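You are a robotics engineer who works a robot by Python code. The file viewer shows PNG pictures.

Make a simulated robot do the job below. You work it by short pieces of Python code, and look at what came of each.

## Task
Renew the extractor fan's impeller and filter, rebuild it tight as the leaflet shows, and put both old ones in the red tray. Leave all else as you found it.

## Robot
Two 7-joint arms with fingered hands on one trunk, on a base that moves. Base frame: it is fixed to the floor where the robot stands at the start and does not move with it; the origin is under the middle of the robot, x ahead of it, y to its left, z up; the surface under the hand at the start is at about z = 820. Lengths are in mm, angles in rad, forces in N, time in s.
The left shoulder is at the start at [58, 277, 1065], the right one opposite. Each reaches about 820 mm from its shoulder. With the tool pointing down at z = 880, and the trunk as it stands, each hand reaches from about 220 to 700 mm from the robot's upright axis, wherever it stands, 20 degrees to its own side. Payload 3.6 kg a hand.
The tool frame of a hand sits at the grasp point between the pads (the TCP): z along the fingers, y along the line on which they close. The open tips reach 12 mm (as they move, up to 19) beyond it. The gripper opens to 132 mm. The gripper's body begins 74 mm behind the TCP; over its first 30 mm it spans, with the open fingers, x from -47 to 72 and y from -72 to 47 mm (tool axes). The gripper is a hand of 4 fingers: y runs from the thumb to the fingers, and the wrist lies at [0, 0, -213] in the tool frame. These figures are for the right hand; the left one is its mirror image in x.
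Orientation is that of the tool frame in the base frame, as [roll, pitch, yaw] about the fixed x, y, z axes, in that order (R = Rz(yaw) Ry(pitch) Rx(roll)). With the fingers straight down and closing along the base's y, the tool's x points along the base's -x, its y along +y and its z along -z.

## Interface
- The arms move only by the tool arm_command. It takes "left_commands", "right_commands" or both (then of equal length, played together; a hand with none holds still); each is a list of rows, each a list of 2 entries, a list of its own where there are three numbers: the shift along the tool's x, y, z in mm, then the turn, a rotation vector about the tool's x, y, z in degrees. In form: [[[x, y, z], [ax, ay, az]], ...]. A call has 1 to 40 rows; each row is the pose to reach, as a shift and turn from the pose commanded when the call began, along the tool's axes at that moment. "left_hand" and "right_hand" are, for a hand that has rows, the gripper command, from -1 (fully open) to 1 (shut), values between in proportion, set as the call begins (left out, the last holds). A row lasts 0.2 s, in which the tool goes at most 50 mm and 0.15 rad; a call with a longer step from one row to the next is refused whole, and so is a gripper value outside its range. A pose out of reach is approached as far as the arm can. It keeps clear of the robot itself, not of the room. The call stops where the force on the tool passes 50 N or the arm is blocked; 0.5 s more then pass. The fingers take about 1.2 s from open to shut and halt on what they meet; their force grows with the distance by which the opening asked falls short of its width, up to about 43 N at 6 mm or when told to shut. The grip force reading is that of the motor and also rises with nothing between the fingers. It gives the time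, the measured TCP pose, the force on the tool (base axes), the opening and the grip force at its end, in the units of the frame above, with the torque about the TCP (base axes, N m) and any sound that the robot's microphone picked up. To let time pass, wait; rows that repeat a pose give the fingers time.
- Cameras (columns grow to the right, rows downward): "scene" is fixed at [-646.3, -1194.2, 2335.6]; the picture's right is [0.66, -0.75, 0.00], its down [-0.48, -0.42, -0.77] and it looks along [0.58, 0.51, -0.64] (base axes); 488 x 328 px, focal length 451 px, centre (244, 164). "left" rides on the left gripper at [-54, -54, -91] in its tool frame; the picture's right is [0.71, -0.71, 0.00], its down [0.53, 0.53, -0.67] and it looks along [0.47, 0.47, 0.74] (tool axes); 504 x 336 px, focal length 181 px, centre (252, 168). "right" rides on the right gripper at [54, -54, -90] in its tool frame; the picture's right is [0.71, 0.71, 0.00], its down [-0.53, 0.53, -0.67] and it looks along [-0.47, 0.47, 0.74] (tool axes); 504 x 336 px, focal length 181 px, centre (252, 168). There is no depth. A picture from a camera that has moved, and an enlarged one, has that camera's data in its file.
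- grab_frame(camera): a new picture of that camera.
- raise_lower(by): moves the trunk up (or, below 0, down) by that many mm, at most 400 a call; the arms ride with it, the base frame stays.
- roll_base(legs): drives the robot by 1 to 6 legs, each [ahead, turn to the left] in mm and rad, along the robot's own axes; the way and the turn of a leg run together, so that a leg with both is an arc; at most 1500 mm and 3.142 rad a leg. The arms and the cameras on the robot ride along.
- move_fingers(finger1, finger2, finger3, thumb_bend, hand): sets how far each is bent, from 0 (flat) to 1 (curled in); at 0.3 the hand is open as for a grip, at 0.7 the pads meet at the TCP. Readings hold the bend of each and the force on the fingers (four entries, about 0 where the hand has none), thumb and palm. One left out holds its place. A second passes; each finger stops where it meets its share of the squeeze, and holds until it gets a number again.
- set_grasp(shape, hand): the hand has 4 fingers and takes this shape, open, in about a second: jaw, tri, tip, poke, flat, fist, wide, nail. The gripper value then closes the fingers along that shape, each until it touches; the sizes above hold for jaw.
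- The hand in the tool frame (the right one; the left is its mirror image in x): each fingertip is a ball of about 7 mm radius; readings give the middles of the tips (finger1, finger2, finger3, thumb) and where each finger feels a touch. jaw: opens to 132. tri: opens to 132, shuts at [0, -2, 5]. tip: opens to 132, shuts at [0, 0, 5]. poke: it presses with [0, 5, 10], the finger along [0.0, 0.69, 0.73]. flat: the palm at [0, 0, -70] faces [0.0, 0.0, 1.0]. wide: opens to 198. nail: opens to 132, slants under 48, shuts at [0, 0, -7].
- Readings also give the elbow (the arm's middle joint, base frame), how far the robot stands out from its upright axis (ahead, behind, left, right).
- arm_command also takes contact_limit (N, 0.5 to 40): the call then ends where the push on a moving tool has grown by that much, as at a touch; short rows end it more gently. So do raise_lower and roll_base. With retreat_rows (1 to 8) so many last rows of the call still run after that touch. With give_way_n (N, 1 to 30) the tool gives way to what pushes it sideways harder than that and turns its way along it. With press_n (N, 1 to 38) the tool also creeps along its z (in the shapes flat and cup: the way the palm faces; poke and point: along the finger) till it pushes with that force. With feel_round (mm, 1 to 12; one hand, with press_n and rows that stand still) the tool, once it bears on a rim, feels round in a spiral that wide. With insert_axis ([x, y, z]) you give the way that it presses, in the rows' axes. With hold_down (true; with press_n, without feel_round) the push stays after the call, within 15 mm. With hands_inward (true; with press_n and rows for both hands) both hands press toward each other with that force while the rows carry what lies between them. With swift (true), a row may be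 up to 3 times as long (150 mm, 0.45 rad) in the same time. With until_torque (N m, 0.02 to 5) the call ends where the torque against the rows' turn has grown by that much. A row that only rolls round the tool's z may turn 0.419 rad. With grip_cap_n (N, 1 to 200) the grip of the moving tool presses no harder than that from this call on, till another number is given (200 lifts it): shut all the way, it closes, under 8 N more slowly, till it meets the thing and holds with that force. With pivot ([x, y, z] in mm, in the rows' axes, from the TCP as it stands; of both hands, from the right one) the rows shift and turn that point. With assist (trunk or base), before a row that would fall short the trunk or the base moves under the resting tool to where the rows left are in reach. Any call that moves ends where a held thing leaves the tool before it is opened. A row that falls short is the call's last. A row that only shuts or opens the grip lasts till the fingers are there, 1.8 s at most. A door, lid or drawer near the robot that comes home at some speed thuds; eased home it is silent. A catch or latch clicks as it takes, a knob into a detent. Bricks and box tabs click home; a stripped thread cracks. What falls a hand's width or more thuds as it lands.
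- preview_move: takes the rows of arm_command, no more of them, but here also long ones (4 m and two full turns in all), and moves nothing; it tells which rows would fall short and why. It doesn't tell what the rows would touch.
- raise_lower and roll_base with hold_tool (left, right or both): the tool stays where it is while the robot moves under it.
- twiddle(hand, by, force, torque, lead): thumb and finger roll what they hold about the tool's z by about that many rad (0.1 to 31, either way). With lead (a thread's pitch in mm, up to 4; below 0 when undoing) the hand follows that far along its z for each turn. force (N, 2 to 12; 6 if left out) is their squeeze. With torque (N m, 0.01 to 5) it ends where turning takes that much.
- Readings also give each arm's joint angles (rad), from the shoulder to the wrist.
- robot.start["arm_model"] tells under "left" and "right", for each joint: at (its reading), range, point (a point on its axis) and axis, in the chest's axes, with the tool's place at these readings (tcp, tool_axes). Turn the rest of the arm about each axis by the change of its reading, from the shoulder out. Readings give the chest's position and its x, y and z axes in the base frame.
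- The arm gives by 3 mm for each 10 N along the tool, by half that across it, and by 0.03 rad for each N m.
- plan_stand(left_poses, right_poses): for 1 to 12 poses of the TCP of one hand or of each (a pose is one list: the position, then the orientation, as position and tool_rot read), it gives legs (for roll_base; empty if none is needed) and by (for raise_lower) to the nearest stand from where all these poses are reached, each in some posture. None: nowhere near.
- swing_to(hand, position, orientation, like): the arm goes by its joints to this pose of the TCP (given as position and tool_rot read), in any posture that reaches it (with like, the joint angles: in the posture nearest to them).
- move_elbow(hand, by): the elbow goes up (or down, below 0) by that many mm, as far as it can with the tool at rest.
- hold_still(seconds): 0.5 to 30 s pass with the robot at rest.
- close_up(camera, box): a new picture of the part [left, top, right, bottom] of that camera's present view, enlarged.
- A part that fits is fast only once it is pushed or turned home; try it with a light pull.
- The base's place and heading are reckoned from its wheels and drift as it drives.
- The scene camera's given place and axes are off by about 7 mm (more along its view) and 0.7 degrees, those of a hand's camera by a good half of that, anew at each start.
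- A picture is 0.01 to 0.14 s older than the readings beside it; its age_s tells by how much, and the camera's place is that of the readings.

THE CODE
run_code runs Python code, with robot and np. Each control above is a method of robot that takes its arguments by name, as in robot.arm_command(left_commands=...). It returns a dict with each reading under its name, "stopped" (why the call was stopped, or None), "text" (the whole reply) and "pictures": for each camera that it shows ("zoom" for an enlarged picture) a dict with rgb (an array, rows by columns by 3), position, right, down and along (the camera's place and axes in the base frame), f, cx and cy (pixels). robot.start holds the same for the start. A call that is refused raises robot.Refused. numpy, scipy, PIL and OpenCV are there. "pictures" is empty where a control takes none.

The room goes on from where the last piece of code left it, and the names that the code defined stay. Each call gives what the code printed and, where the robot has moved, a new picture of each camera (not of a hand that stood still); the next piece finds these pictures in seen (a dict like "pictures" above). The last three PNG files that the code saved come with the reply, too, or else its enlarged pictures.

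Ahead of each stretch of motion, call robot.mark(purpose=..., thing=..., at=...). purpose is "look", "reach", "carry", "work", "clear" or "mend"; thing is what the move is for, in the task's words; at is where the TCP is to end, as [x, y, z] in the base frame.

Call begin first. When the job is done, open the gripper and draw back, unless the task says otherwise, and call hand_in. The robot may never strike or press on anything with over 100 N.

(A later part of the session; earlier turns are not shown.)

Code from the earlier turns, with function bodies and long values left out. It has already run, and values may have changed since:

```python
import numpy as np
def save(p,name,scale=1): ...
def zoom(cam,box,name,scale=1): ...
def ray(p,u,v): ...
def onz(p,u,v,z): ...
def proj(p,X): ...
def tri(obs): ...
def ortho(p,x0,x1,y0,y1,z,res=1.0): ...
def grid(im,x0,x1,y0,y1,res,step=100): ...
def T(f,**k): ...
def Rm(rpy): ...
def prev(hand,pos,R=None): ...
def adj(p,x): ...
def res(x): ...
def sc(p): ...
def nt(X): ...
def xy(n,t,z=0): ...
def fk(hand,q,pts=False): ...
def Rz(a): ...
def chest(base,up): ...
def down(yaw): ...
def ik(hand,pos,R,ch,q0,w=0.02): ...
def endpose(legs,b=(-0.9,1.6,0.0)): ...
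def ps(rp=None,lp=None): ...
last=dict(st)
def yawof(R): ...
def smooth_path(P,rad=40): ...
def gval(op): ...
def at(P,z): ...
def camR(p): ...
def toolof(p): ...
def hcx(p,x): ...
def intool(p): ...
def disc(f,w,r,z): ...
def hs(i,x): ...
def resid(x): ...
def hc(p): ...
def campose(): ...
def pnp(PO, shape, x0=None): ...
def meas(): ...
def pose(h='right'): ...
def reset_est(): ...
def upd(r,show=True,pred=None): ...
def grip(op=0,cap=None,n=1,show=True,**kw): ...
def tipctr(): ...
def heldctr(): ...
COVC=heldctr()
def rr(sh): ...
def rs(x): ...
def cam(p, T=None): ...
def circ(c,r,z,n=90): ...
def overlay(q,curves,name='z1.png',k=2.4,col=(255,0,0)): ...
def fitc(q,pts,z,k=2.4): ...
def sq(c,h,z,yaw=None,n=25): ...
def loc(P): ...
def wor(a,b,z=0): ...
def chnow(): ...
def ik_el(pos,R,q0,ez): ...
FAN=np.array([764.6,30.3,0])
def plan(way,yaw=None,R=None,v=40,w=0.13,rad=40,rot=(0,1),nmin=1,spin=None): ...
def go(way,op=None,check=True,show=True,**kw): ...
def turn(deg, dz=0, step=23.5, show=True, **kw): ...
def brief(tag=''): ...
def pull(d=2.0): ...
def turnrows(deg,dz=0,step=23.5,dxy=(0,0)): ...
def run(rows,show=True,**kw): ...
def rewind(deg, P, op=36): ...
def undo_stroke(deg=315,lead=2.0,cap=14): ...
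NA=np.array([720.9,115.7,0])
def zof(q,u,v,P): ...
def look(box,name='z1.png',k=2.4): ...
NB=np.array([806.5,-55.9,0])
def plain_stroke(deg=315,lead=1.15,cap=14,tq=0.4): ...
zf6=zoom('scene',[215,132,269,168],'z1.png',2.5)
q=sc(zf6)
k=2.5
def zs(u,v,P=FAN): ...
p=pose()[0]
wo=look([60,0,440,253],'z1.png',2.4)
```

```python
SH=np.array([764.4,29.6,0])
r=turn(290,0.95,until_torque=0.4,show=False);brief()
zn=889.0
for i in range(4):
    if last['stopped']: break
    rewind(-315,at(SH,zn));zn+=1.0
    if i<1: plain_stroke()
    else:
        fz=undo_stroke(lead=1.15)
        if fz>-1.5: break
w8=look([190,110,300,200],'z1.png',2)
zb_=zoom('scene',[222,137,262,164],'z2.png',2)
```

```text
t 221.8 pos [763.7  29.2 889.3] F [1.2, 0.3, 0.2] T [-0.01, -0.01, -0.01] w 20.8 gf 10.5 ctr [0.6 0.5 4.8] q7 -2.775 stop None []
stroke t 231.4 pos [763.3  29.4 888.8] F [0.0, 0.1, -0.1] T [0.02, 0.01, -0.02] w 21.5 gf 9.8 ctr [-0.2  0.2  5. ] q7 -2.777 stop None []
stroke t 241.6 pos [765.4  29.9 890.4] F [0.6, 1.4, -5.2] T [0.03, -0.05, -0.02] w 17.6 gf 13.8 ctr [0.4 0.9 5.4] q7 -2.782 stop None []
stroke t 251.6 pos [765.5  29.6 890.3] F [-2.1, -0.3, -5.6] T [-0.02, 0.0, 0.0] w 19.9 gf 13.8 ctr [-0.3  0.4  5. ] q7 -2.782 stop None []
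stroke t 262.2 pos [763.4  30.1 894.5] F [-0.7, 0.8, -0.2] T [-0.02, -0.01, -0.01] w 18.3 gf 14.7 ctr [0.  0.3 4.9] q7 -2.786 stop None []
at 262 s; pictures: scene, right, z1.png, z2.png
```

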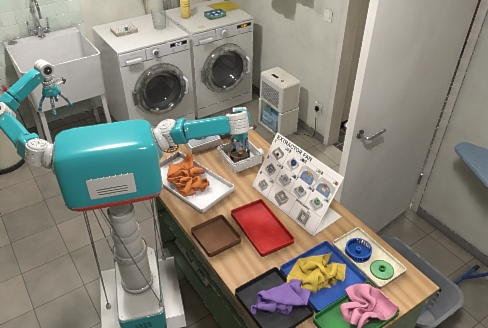

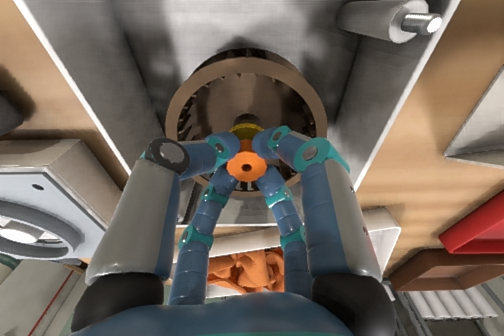

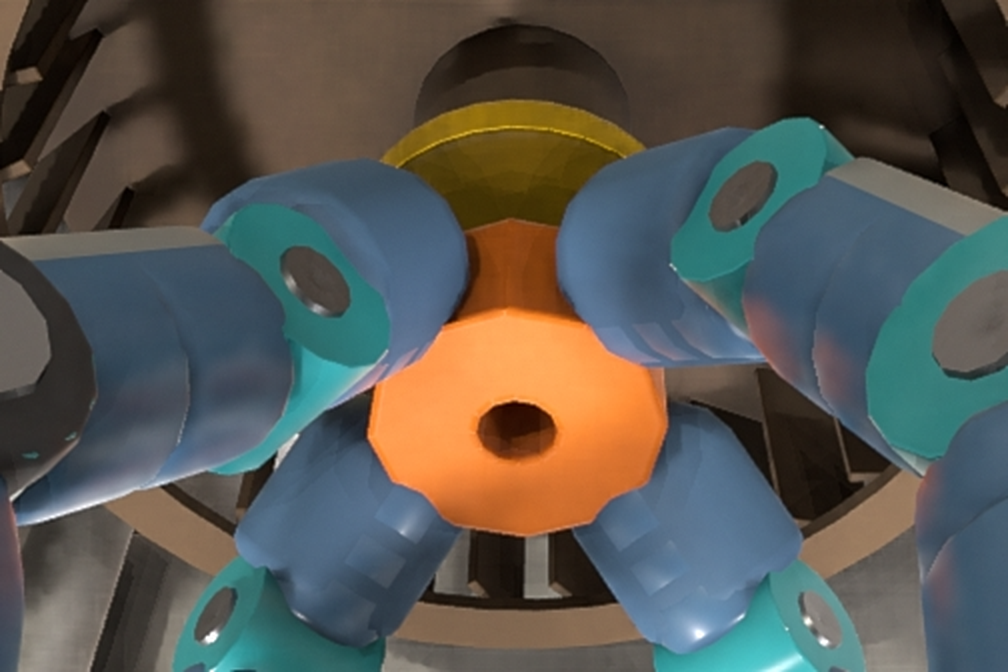

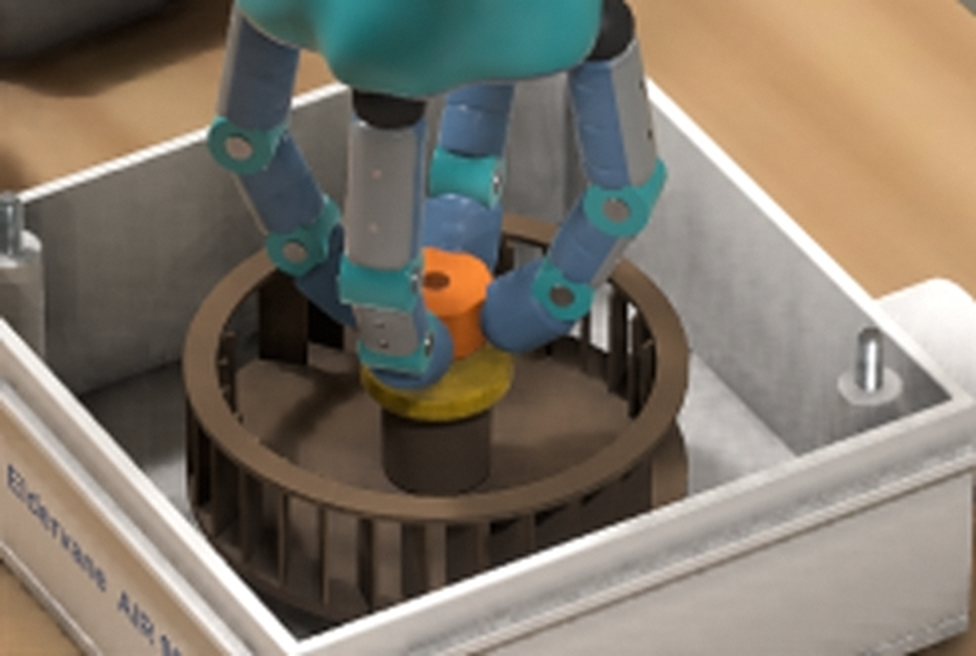

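```python
ON=xy(577,335)
robot.mark(purpose='carry',thing='orange nut',at=at(ON,836).round().tolist())
p=pose()[0]
r=go([p+[0,0,10]],v=5,contact_limit=4,show=False);brief()
assert not last['stopped']
p=pose()[0];y0=np.degrees(yawof(pose()[1]))%360;print(y0)
r=go([at(p,945),at(ON,945),at(ON,846)],rad=[25,28],spin=206.6-y0,w=0.147,rot=(0.0,0.75))
r=go([at(ON,828)],v=3,contact_limit=2.5)
ONC=heldctr();ONZ=pose()[0][2];print(ONC,nt(ONC))
wa=look([60,0,440,253],'z1.png',2)
zf6=zoom('scene',[215,132,269,168],'z2.png',2.5)
```

```text
t 263.1 pos [763.8  29.8 905.6] F [0.0, -0.3, -0.5] T [0.0, 0.03, 0.03] w 18.3 gf 13.8 ctr [0.  0.3 4.9] q7 -2.793 stop None []
295.0082544303292
t 266.8 contact_force: [-0.9, 0.6, -0.3] | torque: [-0.03, 0.01, -0.02] | grip_width: 18.2 | grip_force: 13.6 | finger forces: [12.6, 12.3, 13.3, 0.1, 12.7, 0.0] | fingertips: [[14.9, -0.3, 5.0], [-0.2, 16.0, 4.5], [-14.9, -0.3, 5.3], [0.2, -15.4, 4.9]] | touch: [[11.6, 0.3, 4.9], [0.5, 11.6, 5.3], [-12.3, 0.7, 5.2], [-0.1, -11.4, 5.1]] | joint angles: [1.442, 1.957, -2.075, 2.323, 1.37, -0.897, -0.426] | right joints allow a turn about the tool's z of: [3.316, -2.443] | robot x, y, heading: [122.3, 226.9, 0.972]
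   meas [647.9 162.1 846.8] est [647.6 161.3 846.2] nt [577.1 336.2 846.8] tilt [-6.5  1.9] yaw -153.6 elbow nt [ 624.  116. 1244.]
t 269.0 contact_force: [0.3, 0.3, 1.5] | torque: [-0.02, -0.05, 0.0] | grip_width: 18.3 | grip_force: 14.6 | finger forces: [12.4, 12.7, 13.8, 0.0, 14.1, 0.0] | fingertips: [[14.9, -0.3, 5.0], [-0.2, 16.0, 4.5], [-14.9, -0.3, 5.3], [0.7, -13.5, 5.2]] | touch: [[10.6, -0.3, 5.1], [0.4, 13.5, 4.3], [-11.6, -0.3, 4.9], [0.1, -10.5, 4.4]] | joint angles: [1.408, 1.918, -2.093, 2.304, 1.33, -0.852, -0.393] | right joints allow a turn about the tool's z of: [3.316, -2.618] | robot x, y, heading: [122.3, 226.9, 0.972] | stopped in row 8 (right hand): the force on the tool changed by as much as was asked; the commanded pose now lies on the row's line, as far along as the tool got
   meas [647.8 161.6 833.4] est [647.8 161.6 833.4] nt [577.1 335.7 833.4] tilt [-3.8  1. ] yaw -153.3 elbow nt [ 627.  126. 1242.]
[647.2 162.7 828.4] [576.3 336.6 828.4]
at 269 s; pictures: scene, right, z1.png, z2.png
```

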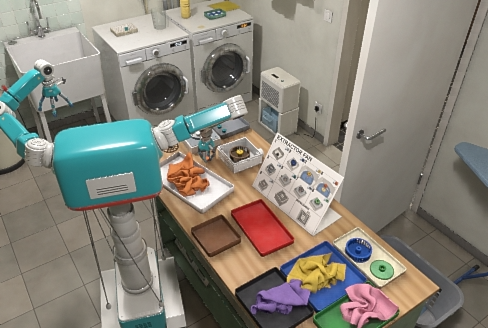

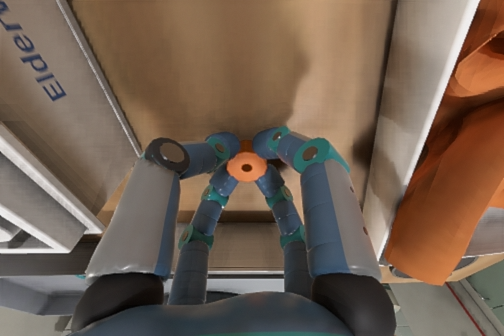

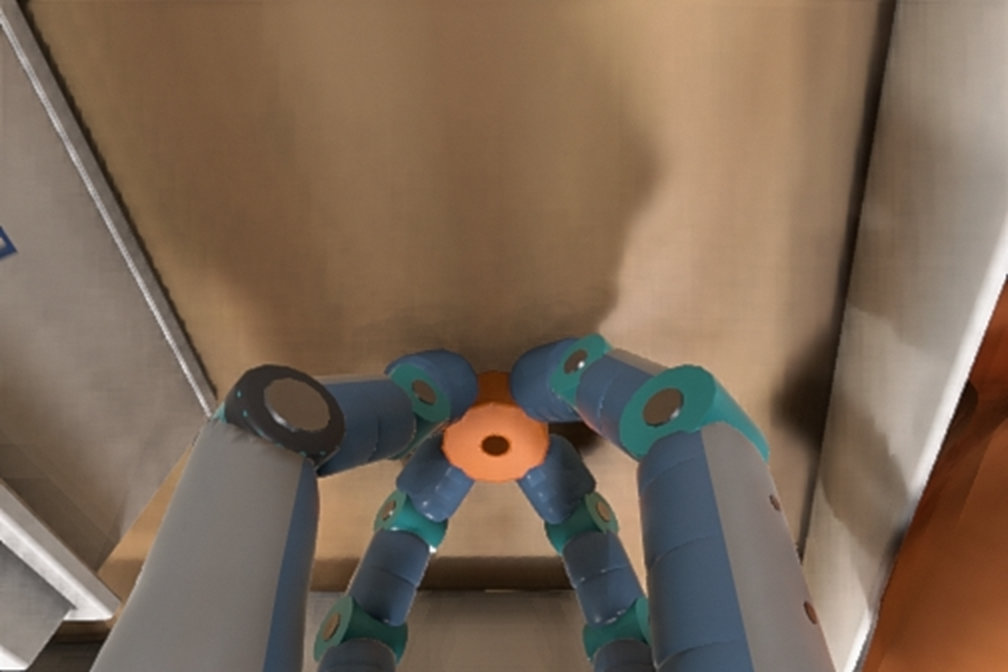

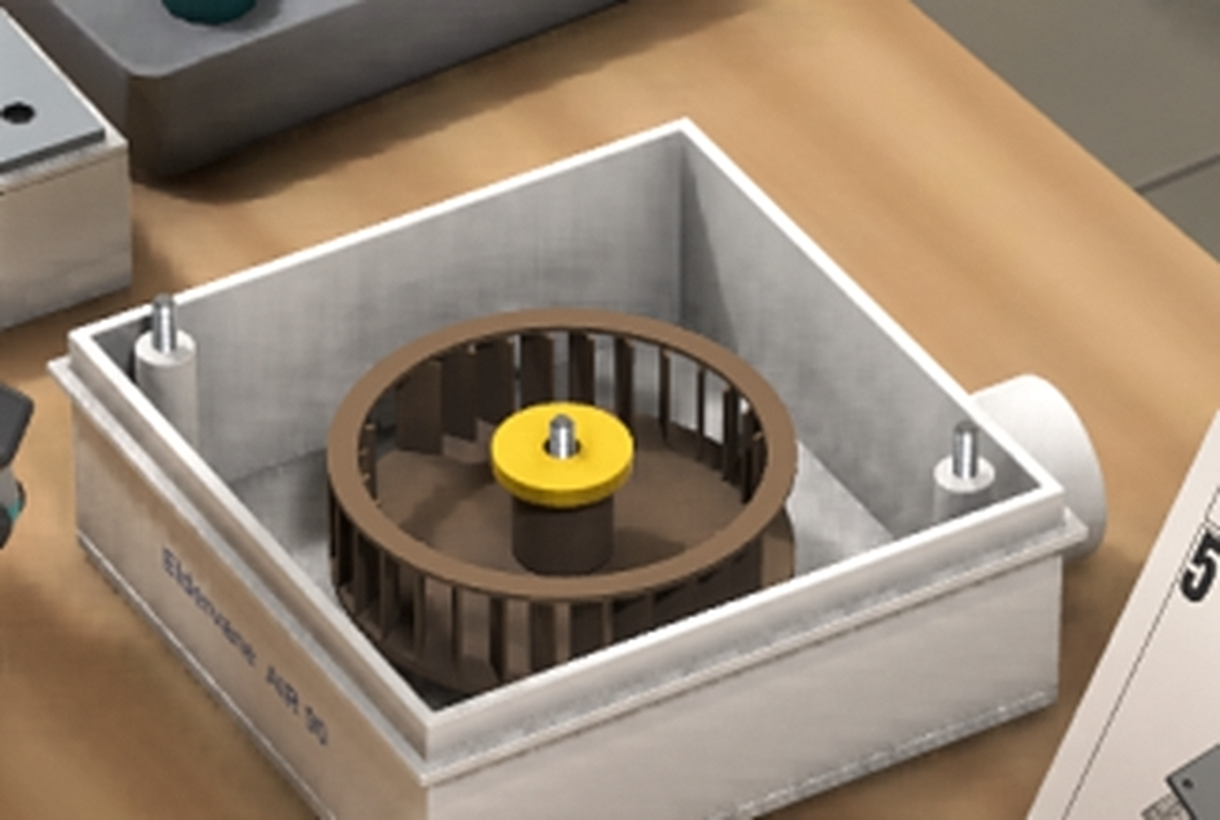

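```python
q=sc(zf6);print('shaft top',zs(562,419),'washer top',zs(562,447))
robot.mark(purpose='clear',thing='orange nut',at=at(pose()[0],880).round().tolist())
r=grip(40,show=False)
won=look([150,80,350,213],'z2.png',2)
robot.mark(purpose='reach',thing='washer',at=at(SH,877.5).round().tolist())
p=pose()[0]
r=go([at(p,940),at(SH,940),at(SH,900)],rad=[25,25],op=47,show=False);brief()
ww=look([110,20,390,207],'z1.png',2.4)
overlay(ww,[circ(SH,54.5,876),circ(SH,48,876),circ(SH,16.5,875,30),circ(SH,2.5,885,10)])
```

```text
shaft top 884.8 washer top 876.6
 t 273.2 pos [763.7  29.1 900.7] F [0.0, -0.1, 0.3] T [0.04, -0.01, 0.04] w 47.3 gf 0.1 ctr [-0.4  0.6  5.1] q7 -1.262 stop None []
at 273 s; pictures: scene, right, z2.png, z1.png
```

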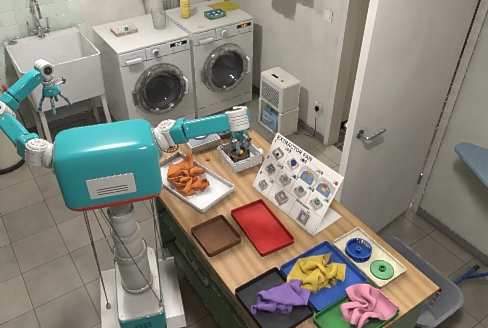

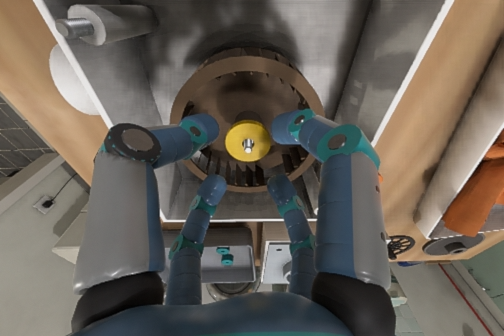

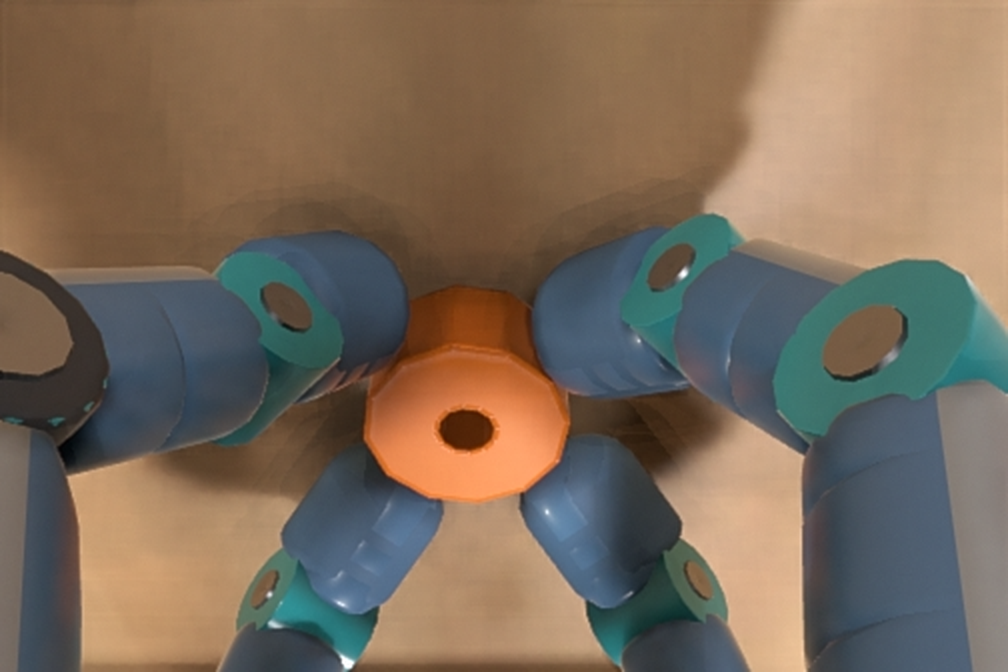

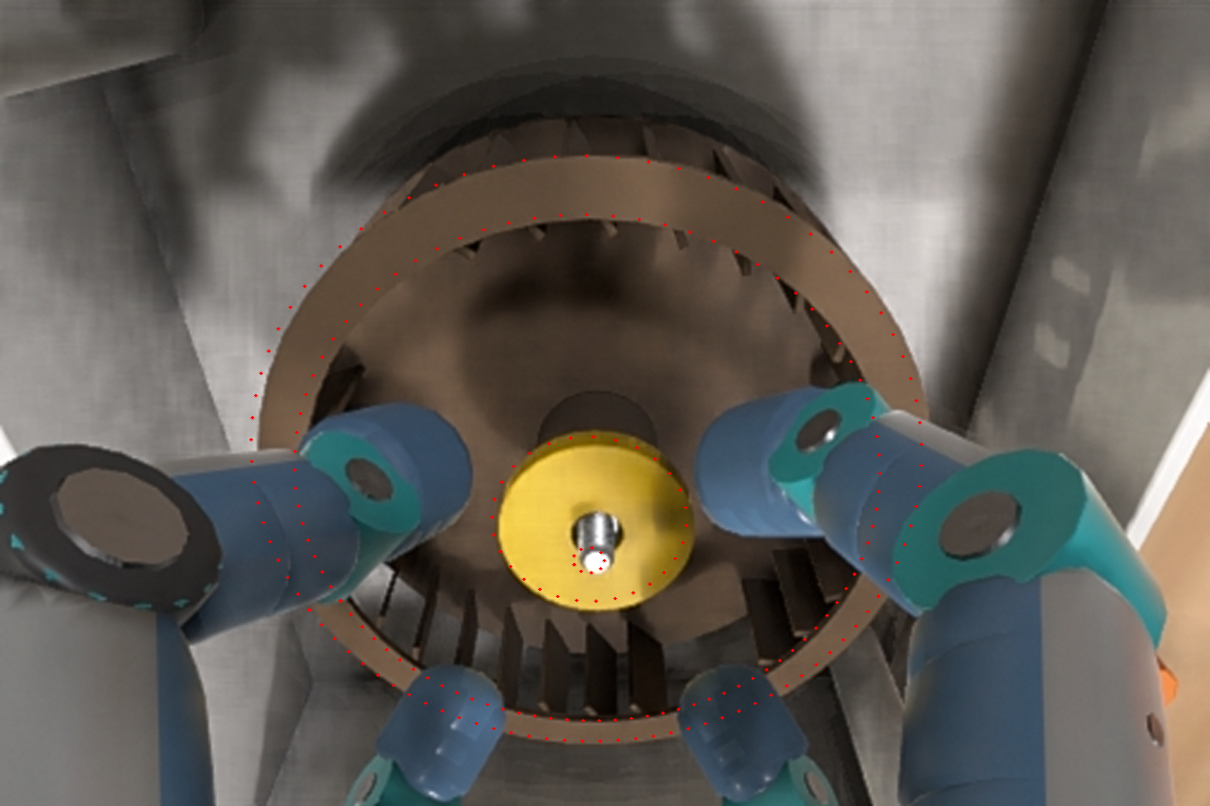

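```python
r=go([at(SH,878.5)],v=7,contact_limit=3,show=False);brief()
r=grip(0,cap=8,n=3)
print(tipctr(),heldctr());WAZ=pose()[0][2]
ww2=look([170,100,320,200],'z1.png',2)
robot.mark(purpose='work',thing='washer',at=(pose()[0]+[0,0,18]).round().tolist())
r=go([pose()[0]+[0,0,18]],v=5,contact_limit=4,show=False);brief()
ww3=look([170,100,320,200],'z2.png',2)
zb_=zoom('scene',[222,137,262,164],'z3.png',2)
```

```text
t 274.9 pos [763.6  29.5 877.5] F [-0.5, -0.5, -0.8] T [0.02, -0.02, 0.0] w 47.3 gf 0.1 ctr [-0.4  0.6  5.1] q7 -1.251 stop None []
t 276.4 contact_force: [1.7, -1.3, -0.3] | mean force: [0.3, -0.2, 0.23] | torque: [0.0, -0.03, 0.03] | grip_width: 28.6 | grip_force: 8.1 | finger forces: [7.3, 6.5, 7.5, 0.1, 6.3, 0.0] | fingertips: [[21.0, 0.1, 4.6], [-0.2, 20.9, 3.5], [-20.1, 0.0, 5.2], [0.1, -18.6, 5.2]] | touch: [[17.2, 1.1, 5.4], [-0.3, 18.7, 2.9], [-15.8, -0.1, 5.3], [1.4, -15.9, 4.9]] | joint angles: [1.508, 2.224, -2.122, 1.883, 1.751, -0.986, -1.253] | right joints allow a turn about the tool's z of: [4.189, -1.745] | robot x, y, heading: [122.3, 226.9, 0.972]
   meas [764.1  29.3 877.3] est [764.2  29.5 878. ] nt [725.7 241.  877.3] tilt [-6.1 -1.2] yaw -153.6 elbow nt [ 584.   42. 1248.]
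(array([0.4, 1.1, 4.6]), array([27.1, 25.5])) [763.2  30.3 873.4]
 t 278.1 pos [764.1  29.8 897.2] F [0.5, -0.6, -0.3] T [0.0, 0.04, 0.05] w 28.2 gf 8.0 ctr [0.4 1.9 5.1] q7 -1.26 stop None []
at 278 s; pictures: scene, right, z1.png, z2.png, z3.png
```

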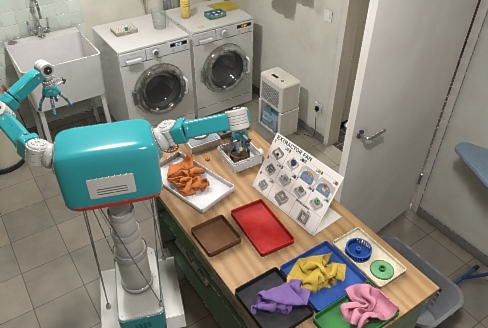

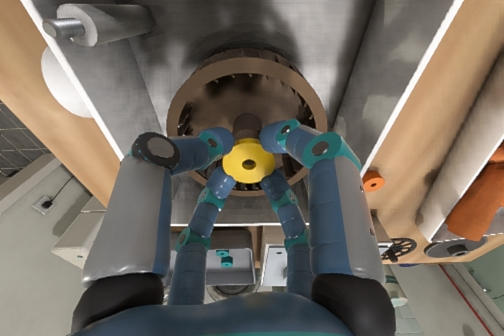

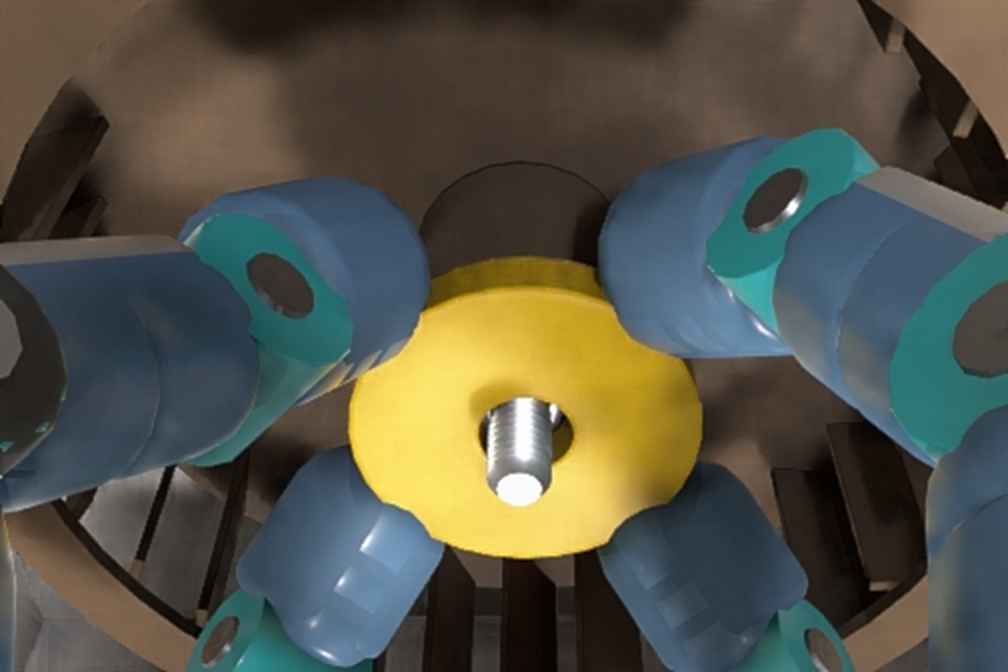

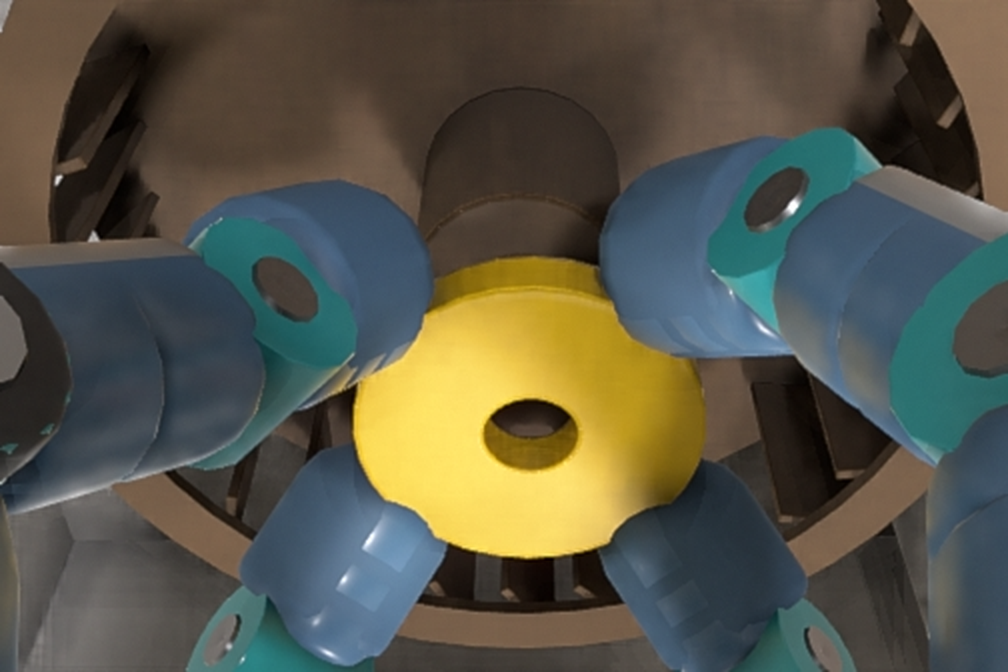

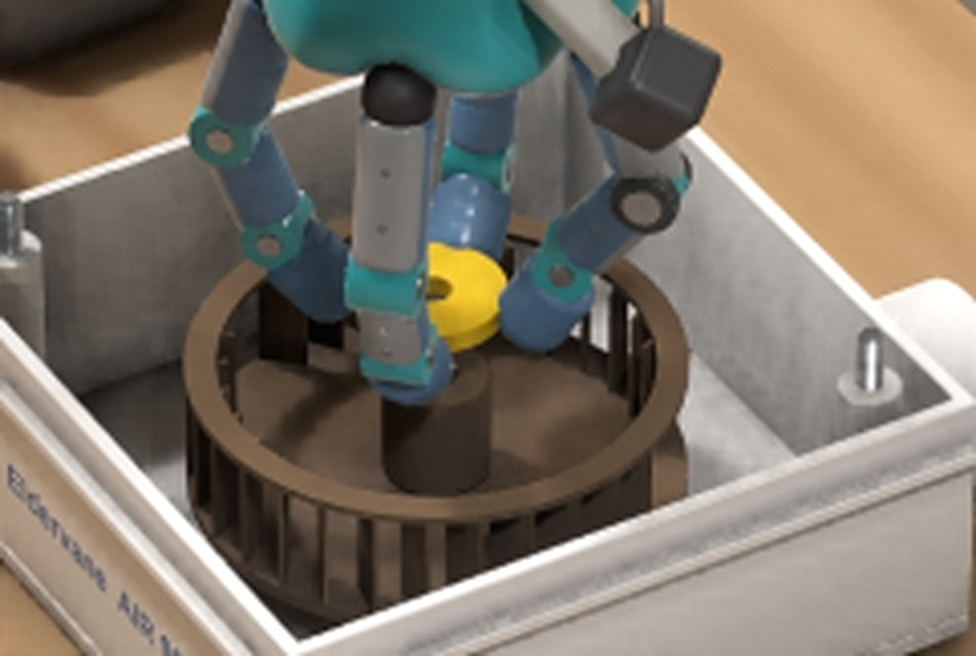

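```python
print(onz(cam(seen['right']),373.5,183.5,836),onz(won,468/2,430/2,836),ONC)
ONC=np.array([647.2,162.3,0])
def tcp_for(P,z,R=None):
    if R is None: R=pose()[1]
    c_=tipctr()[0].copy();c_[2]=0
    return at(P,z)-at(R@c_,0)
robot.mark(purpose='carry',thing='washer',at=at(ONC,843).round().tolist())
p=pose()[0];P=tcp_for(ONC,850)
r=go([at(p,940),at(P,940),P],rad=[22,28],show=False);brief()
r=go([at(P,838)],v=2,contact_limit=2)
WAS=pose()[0];print(heldctr())
zf6=zoom('scene',[195,132,269,172],'z1.png',2.5)
wa=look([150,80,350,213],'z2.png',2)
```

```text
[649.1 156.1 836. ] [648.4 158.6 836. ] [647.2 162.7 828.4]
 t 280.5 pos [646.4 160.  849.7] F [-0.5, 0.0, 0.2] T [-0.01, 0.02, 0.01] w 28.0 gf 7.9 ctr [0.9 1.9 4.9] q7 -0.436 stop None []
t 282.6 contact_force: [0.0, 0.3, 2.7] | torque: [0.0, -0.03, -0.01] | grip_width: 28.5 | grip_force: 7.7 | finger forces: [8.9, 8.3, 8.6, 0.0, 6.1, 0.0] | fingertips: [[21.0, 0.1, 4.6], [-0.6, 22.5, 4.3], [-19.5, -0.4, 4.5], [0.1, -18.6, 5.2]] | touch: [[16.9, 0.8, 4.9], [-0.4, 17.7, 3.5], [-15.6, 1.1, 5.2], [1.3, -15.0, 5.3]] | joint angles: [1.381, 1.937, -2.04, 2.309, 1.354, -0.871, -0.414] | right joints allow a turn about the tool's z of: [3.316, -2.443] | robot x, y, heading: [122.3, 226.9, 0.972] | stopped in row 8 (right hand): the force on the tool changed by as much as was asked; the commanded pose now lies on the row's line, as far along as the tool got
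   meas [648.6 161.7 839.6] est [648.6 161.7 839.6] nt [577.9 336.  839.6] tilt [-3.8  1. ] yaw -153.4 elbow nt [ 624.  120. 1244.]
[647.  163.1 835. ]
at 283 s; pictures: scene, right, z1.png, z2.png
```

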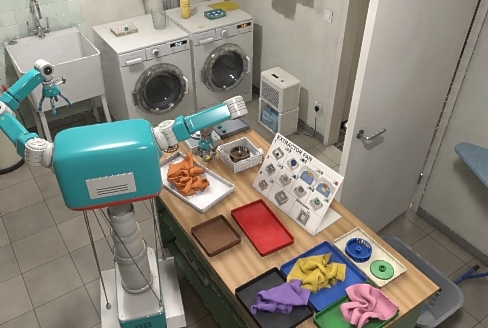

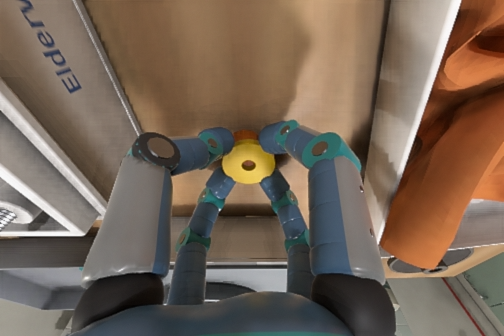

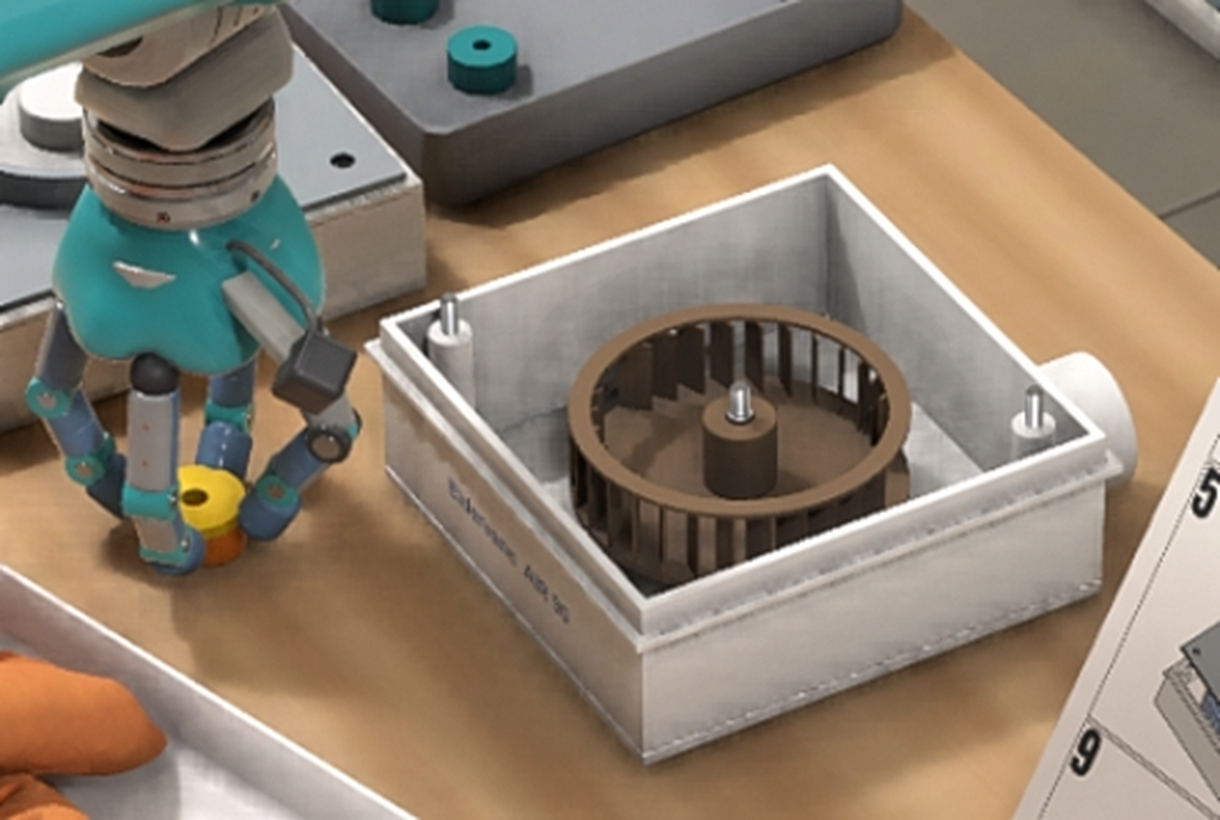

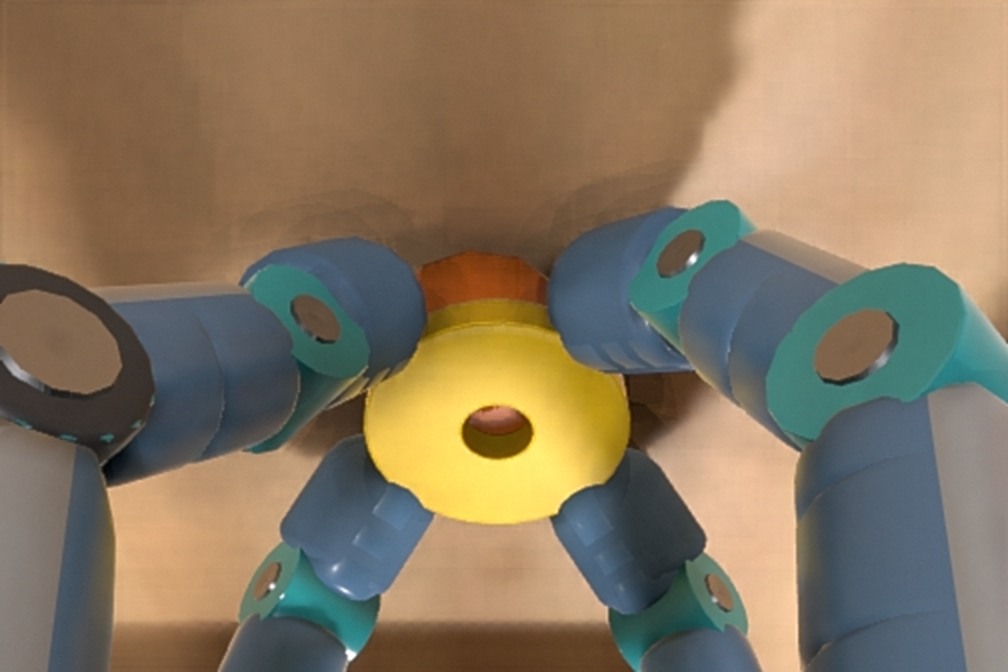

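```python
WAC=heldctr()
robot.mark(purpose='clear',thing='washer',at=at(pose()[0],890).round().tolist())
r=run([[[0,0,-0.4],[0,0,0]]]*4,show=False,right_hand=gval(50));brief()
wa=look([150,80,350,213],'z2.png',2)
p=pose()[0]
r=go([at(p,905)],show=False)
robot.mark(purpose='reach',thing='old impeller',at=at(SH,875).round().tolist())
r=go([at(p,935)+(at(SH,0)-at(p,0))*0.1,at(SH,935),at(SH,915)],rad=[25,18],op=125,yaw=184,show=False);brief()
wi=look([0,0,504,336],'z1.png',2.4)
overlay(wi,[circ(SH,54.5,876),circ(SH,12,871,30),circ(SH,2.5,885,10),sq(FAN,85,888),circ(NB,3,902,12),circ(NA,3,902,12)])
```

```text
t 284.3 pos [648.7 160.7 837.9] F [-0.1, -0.4, 0.1] T [0.02, 0.01, -0.02] w 49.7 gf 0.0 ctr [-0.6  0.3  5. ] q7 -0.414 stop None []
 t 287.3 pos [764.4  30.1 914.8] F [0.0, -0.3, -0.6] T [0.03, 0.01, -0.03] w 123.9 gf 0.0 ctr [-0.2 -0.   5.2] q7 -0.874 stop None []
at 287 s; pictures: scene, right, z2.png, z1.png
```

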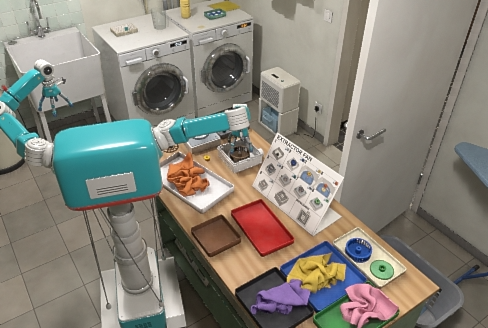

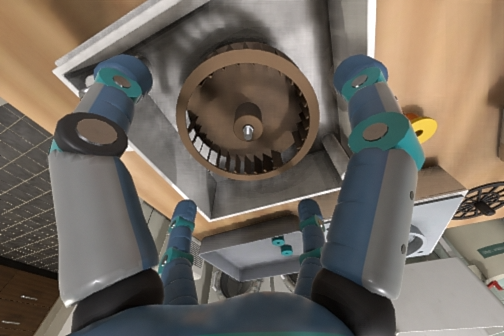

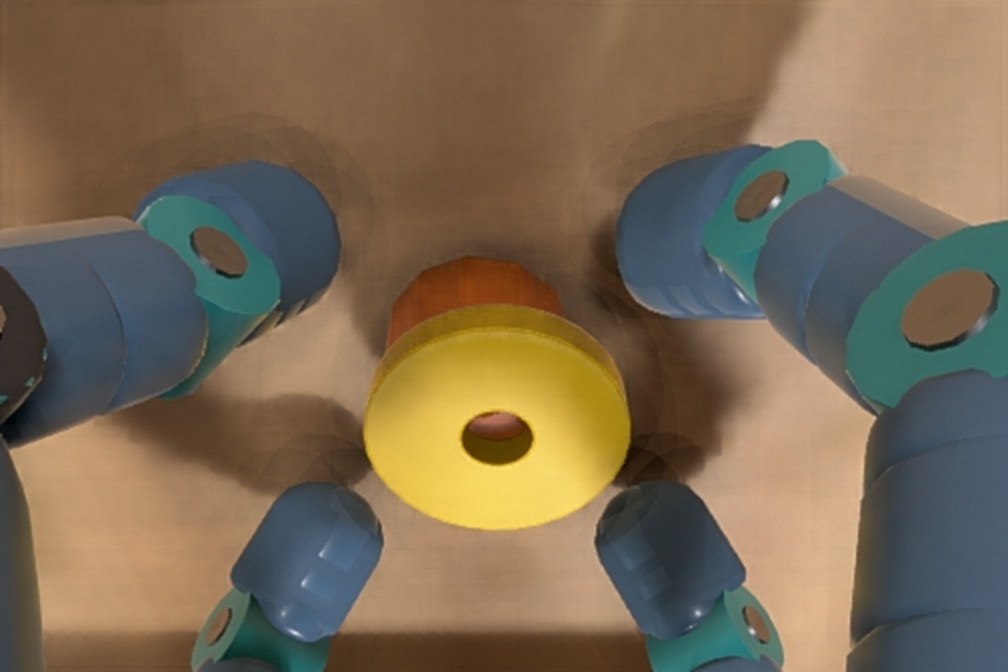

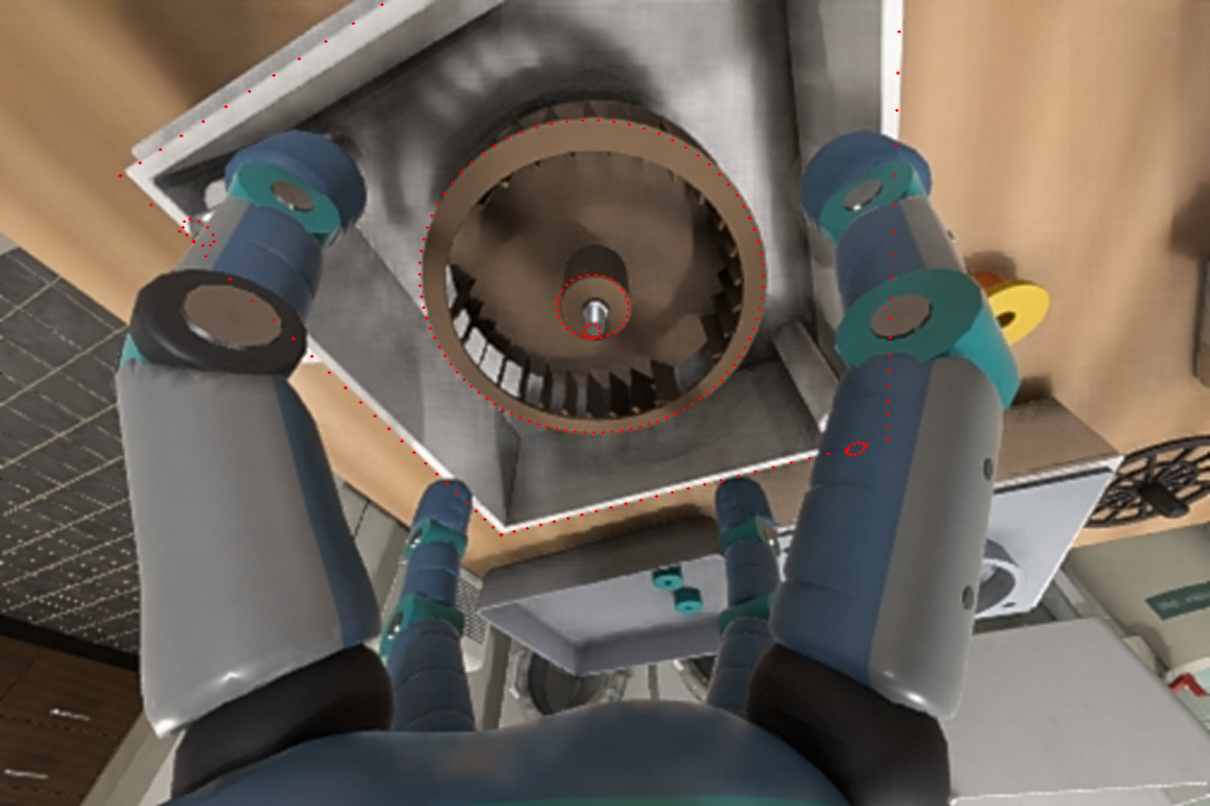

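```python
r=go([at(SH,875)],v=8,contact_limit=3,show=False);brief()
r=grip(0,cap=14,n=3)
print(tipctr(),heldctr());IMZ=pose()[0][2]
wi2=look([0,0,504,336],'z1.png',2.4)
robot.mark(purpose='work',thing='old impeller',at=(pose()[0]+[0,0,45]).round().tolist())
r=go([pose()[0]+[0,0,45]],v=5,contact_limit=10)
zf5=zoom('scene',[215,127,269,168],'z2.png',2.5)
wi3=look([100,20,400,220],'z3.png',2.4)
```

```text
t 289.5 pos [764.4  29.5 875.4] F [-0.6, -0.4, 0.3] T [-0.01, 0.02, 0.01] w 123.9 gf 0.0 ctr [-0.2 -0.   5.2] q7 -0.86 stop None []
t 291.3 contact_force: [0.2, -0.2, 0.6] | mean force: [-0.25, 0.21, -0.01] | torque: [0.01, -0.04, 0.01] | grip_width: 102.2 | grip_force: 14.0 | finger forces: [11.8, 11.9, 11.4, 0.0, 11.4, 0.0] | fingertips: [[57.6, -0.3, 4.6], [0.1, 56.7, 5.1], [-57.3, -0.3, 6.0], [0.2, -57.4, 5.8]] | touch: [[53.5, 0.7, 4.5], [0.1, 53.6, 5.0], [-52.6, 0.3, 6.2], [0.7, -52.9, 6.0]] | joint angles: [1.477, 2.208, -2.117, 1.881, 1.756, -0.956, -0.859] | right joints allow a turn about the tool's z of: [3.84, -2.094] | robot x, y, heading: [122.3, 226.9, 0.972]
   meas [764.6  29.5 875.4] est [764.4  29.6 875.2] nt [726.1 241.3 875.4] tilt [-2.  -0.7] yaw -175.8 elbow nt [ 587.   46. 1252.]
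(array([ 0.2, -0.3,  5.4]), array([100.9, 100.1])) [764.3  29.2 869.8]
t 294.2 contact_force: [-0.3, 1.1, -0.7] | torque: [-0.01, 0.07, 0.01] | grip_width: 101.7 | grip_force: 13.8 | finger forces: [11.9, 12.1, 11.7, 0.0, 11.9, 0.0] | fingertips: [[57.6, -0.3, 4.6], [0.1, 56.7, 5.1], [-57.3, -0.3, 6.0], [0.2, -57.4, 5.8]] | touch: [[53.7, -0.5, 4.8], [0.5, 53.5, 4.1], [-53.3, -0.3, 5.9], [0.0, -52.9, 3.3]] | joint angles: [1.48, 2.29, -1.969, 1.908, 1.777, -1.119, -0.876] | right joints allow a turn about the tool's z of: [3.84, -2.094] | robot x, y, heading: [122.3, 226.9, 0.972]
   meas [765.   29.8 921. ] est [764.6  29.6 920.4] nt [726.4 241.7 921. ] tilt [-2.1  1.4] yaw -175.8 elbow nt [ 573.   29. 1253.]
at 294 s; pictures: scene, right, z1.png, z2.png, z3.png
```

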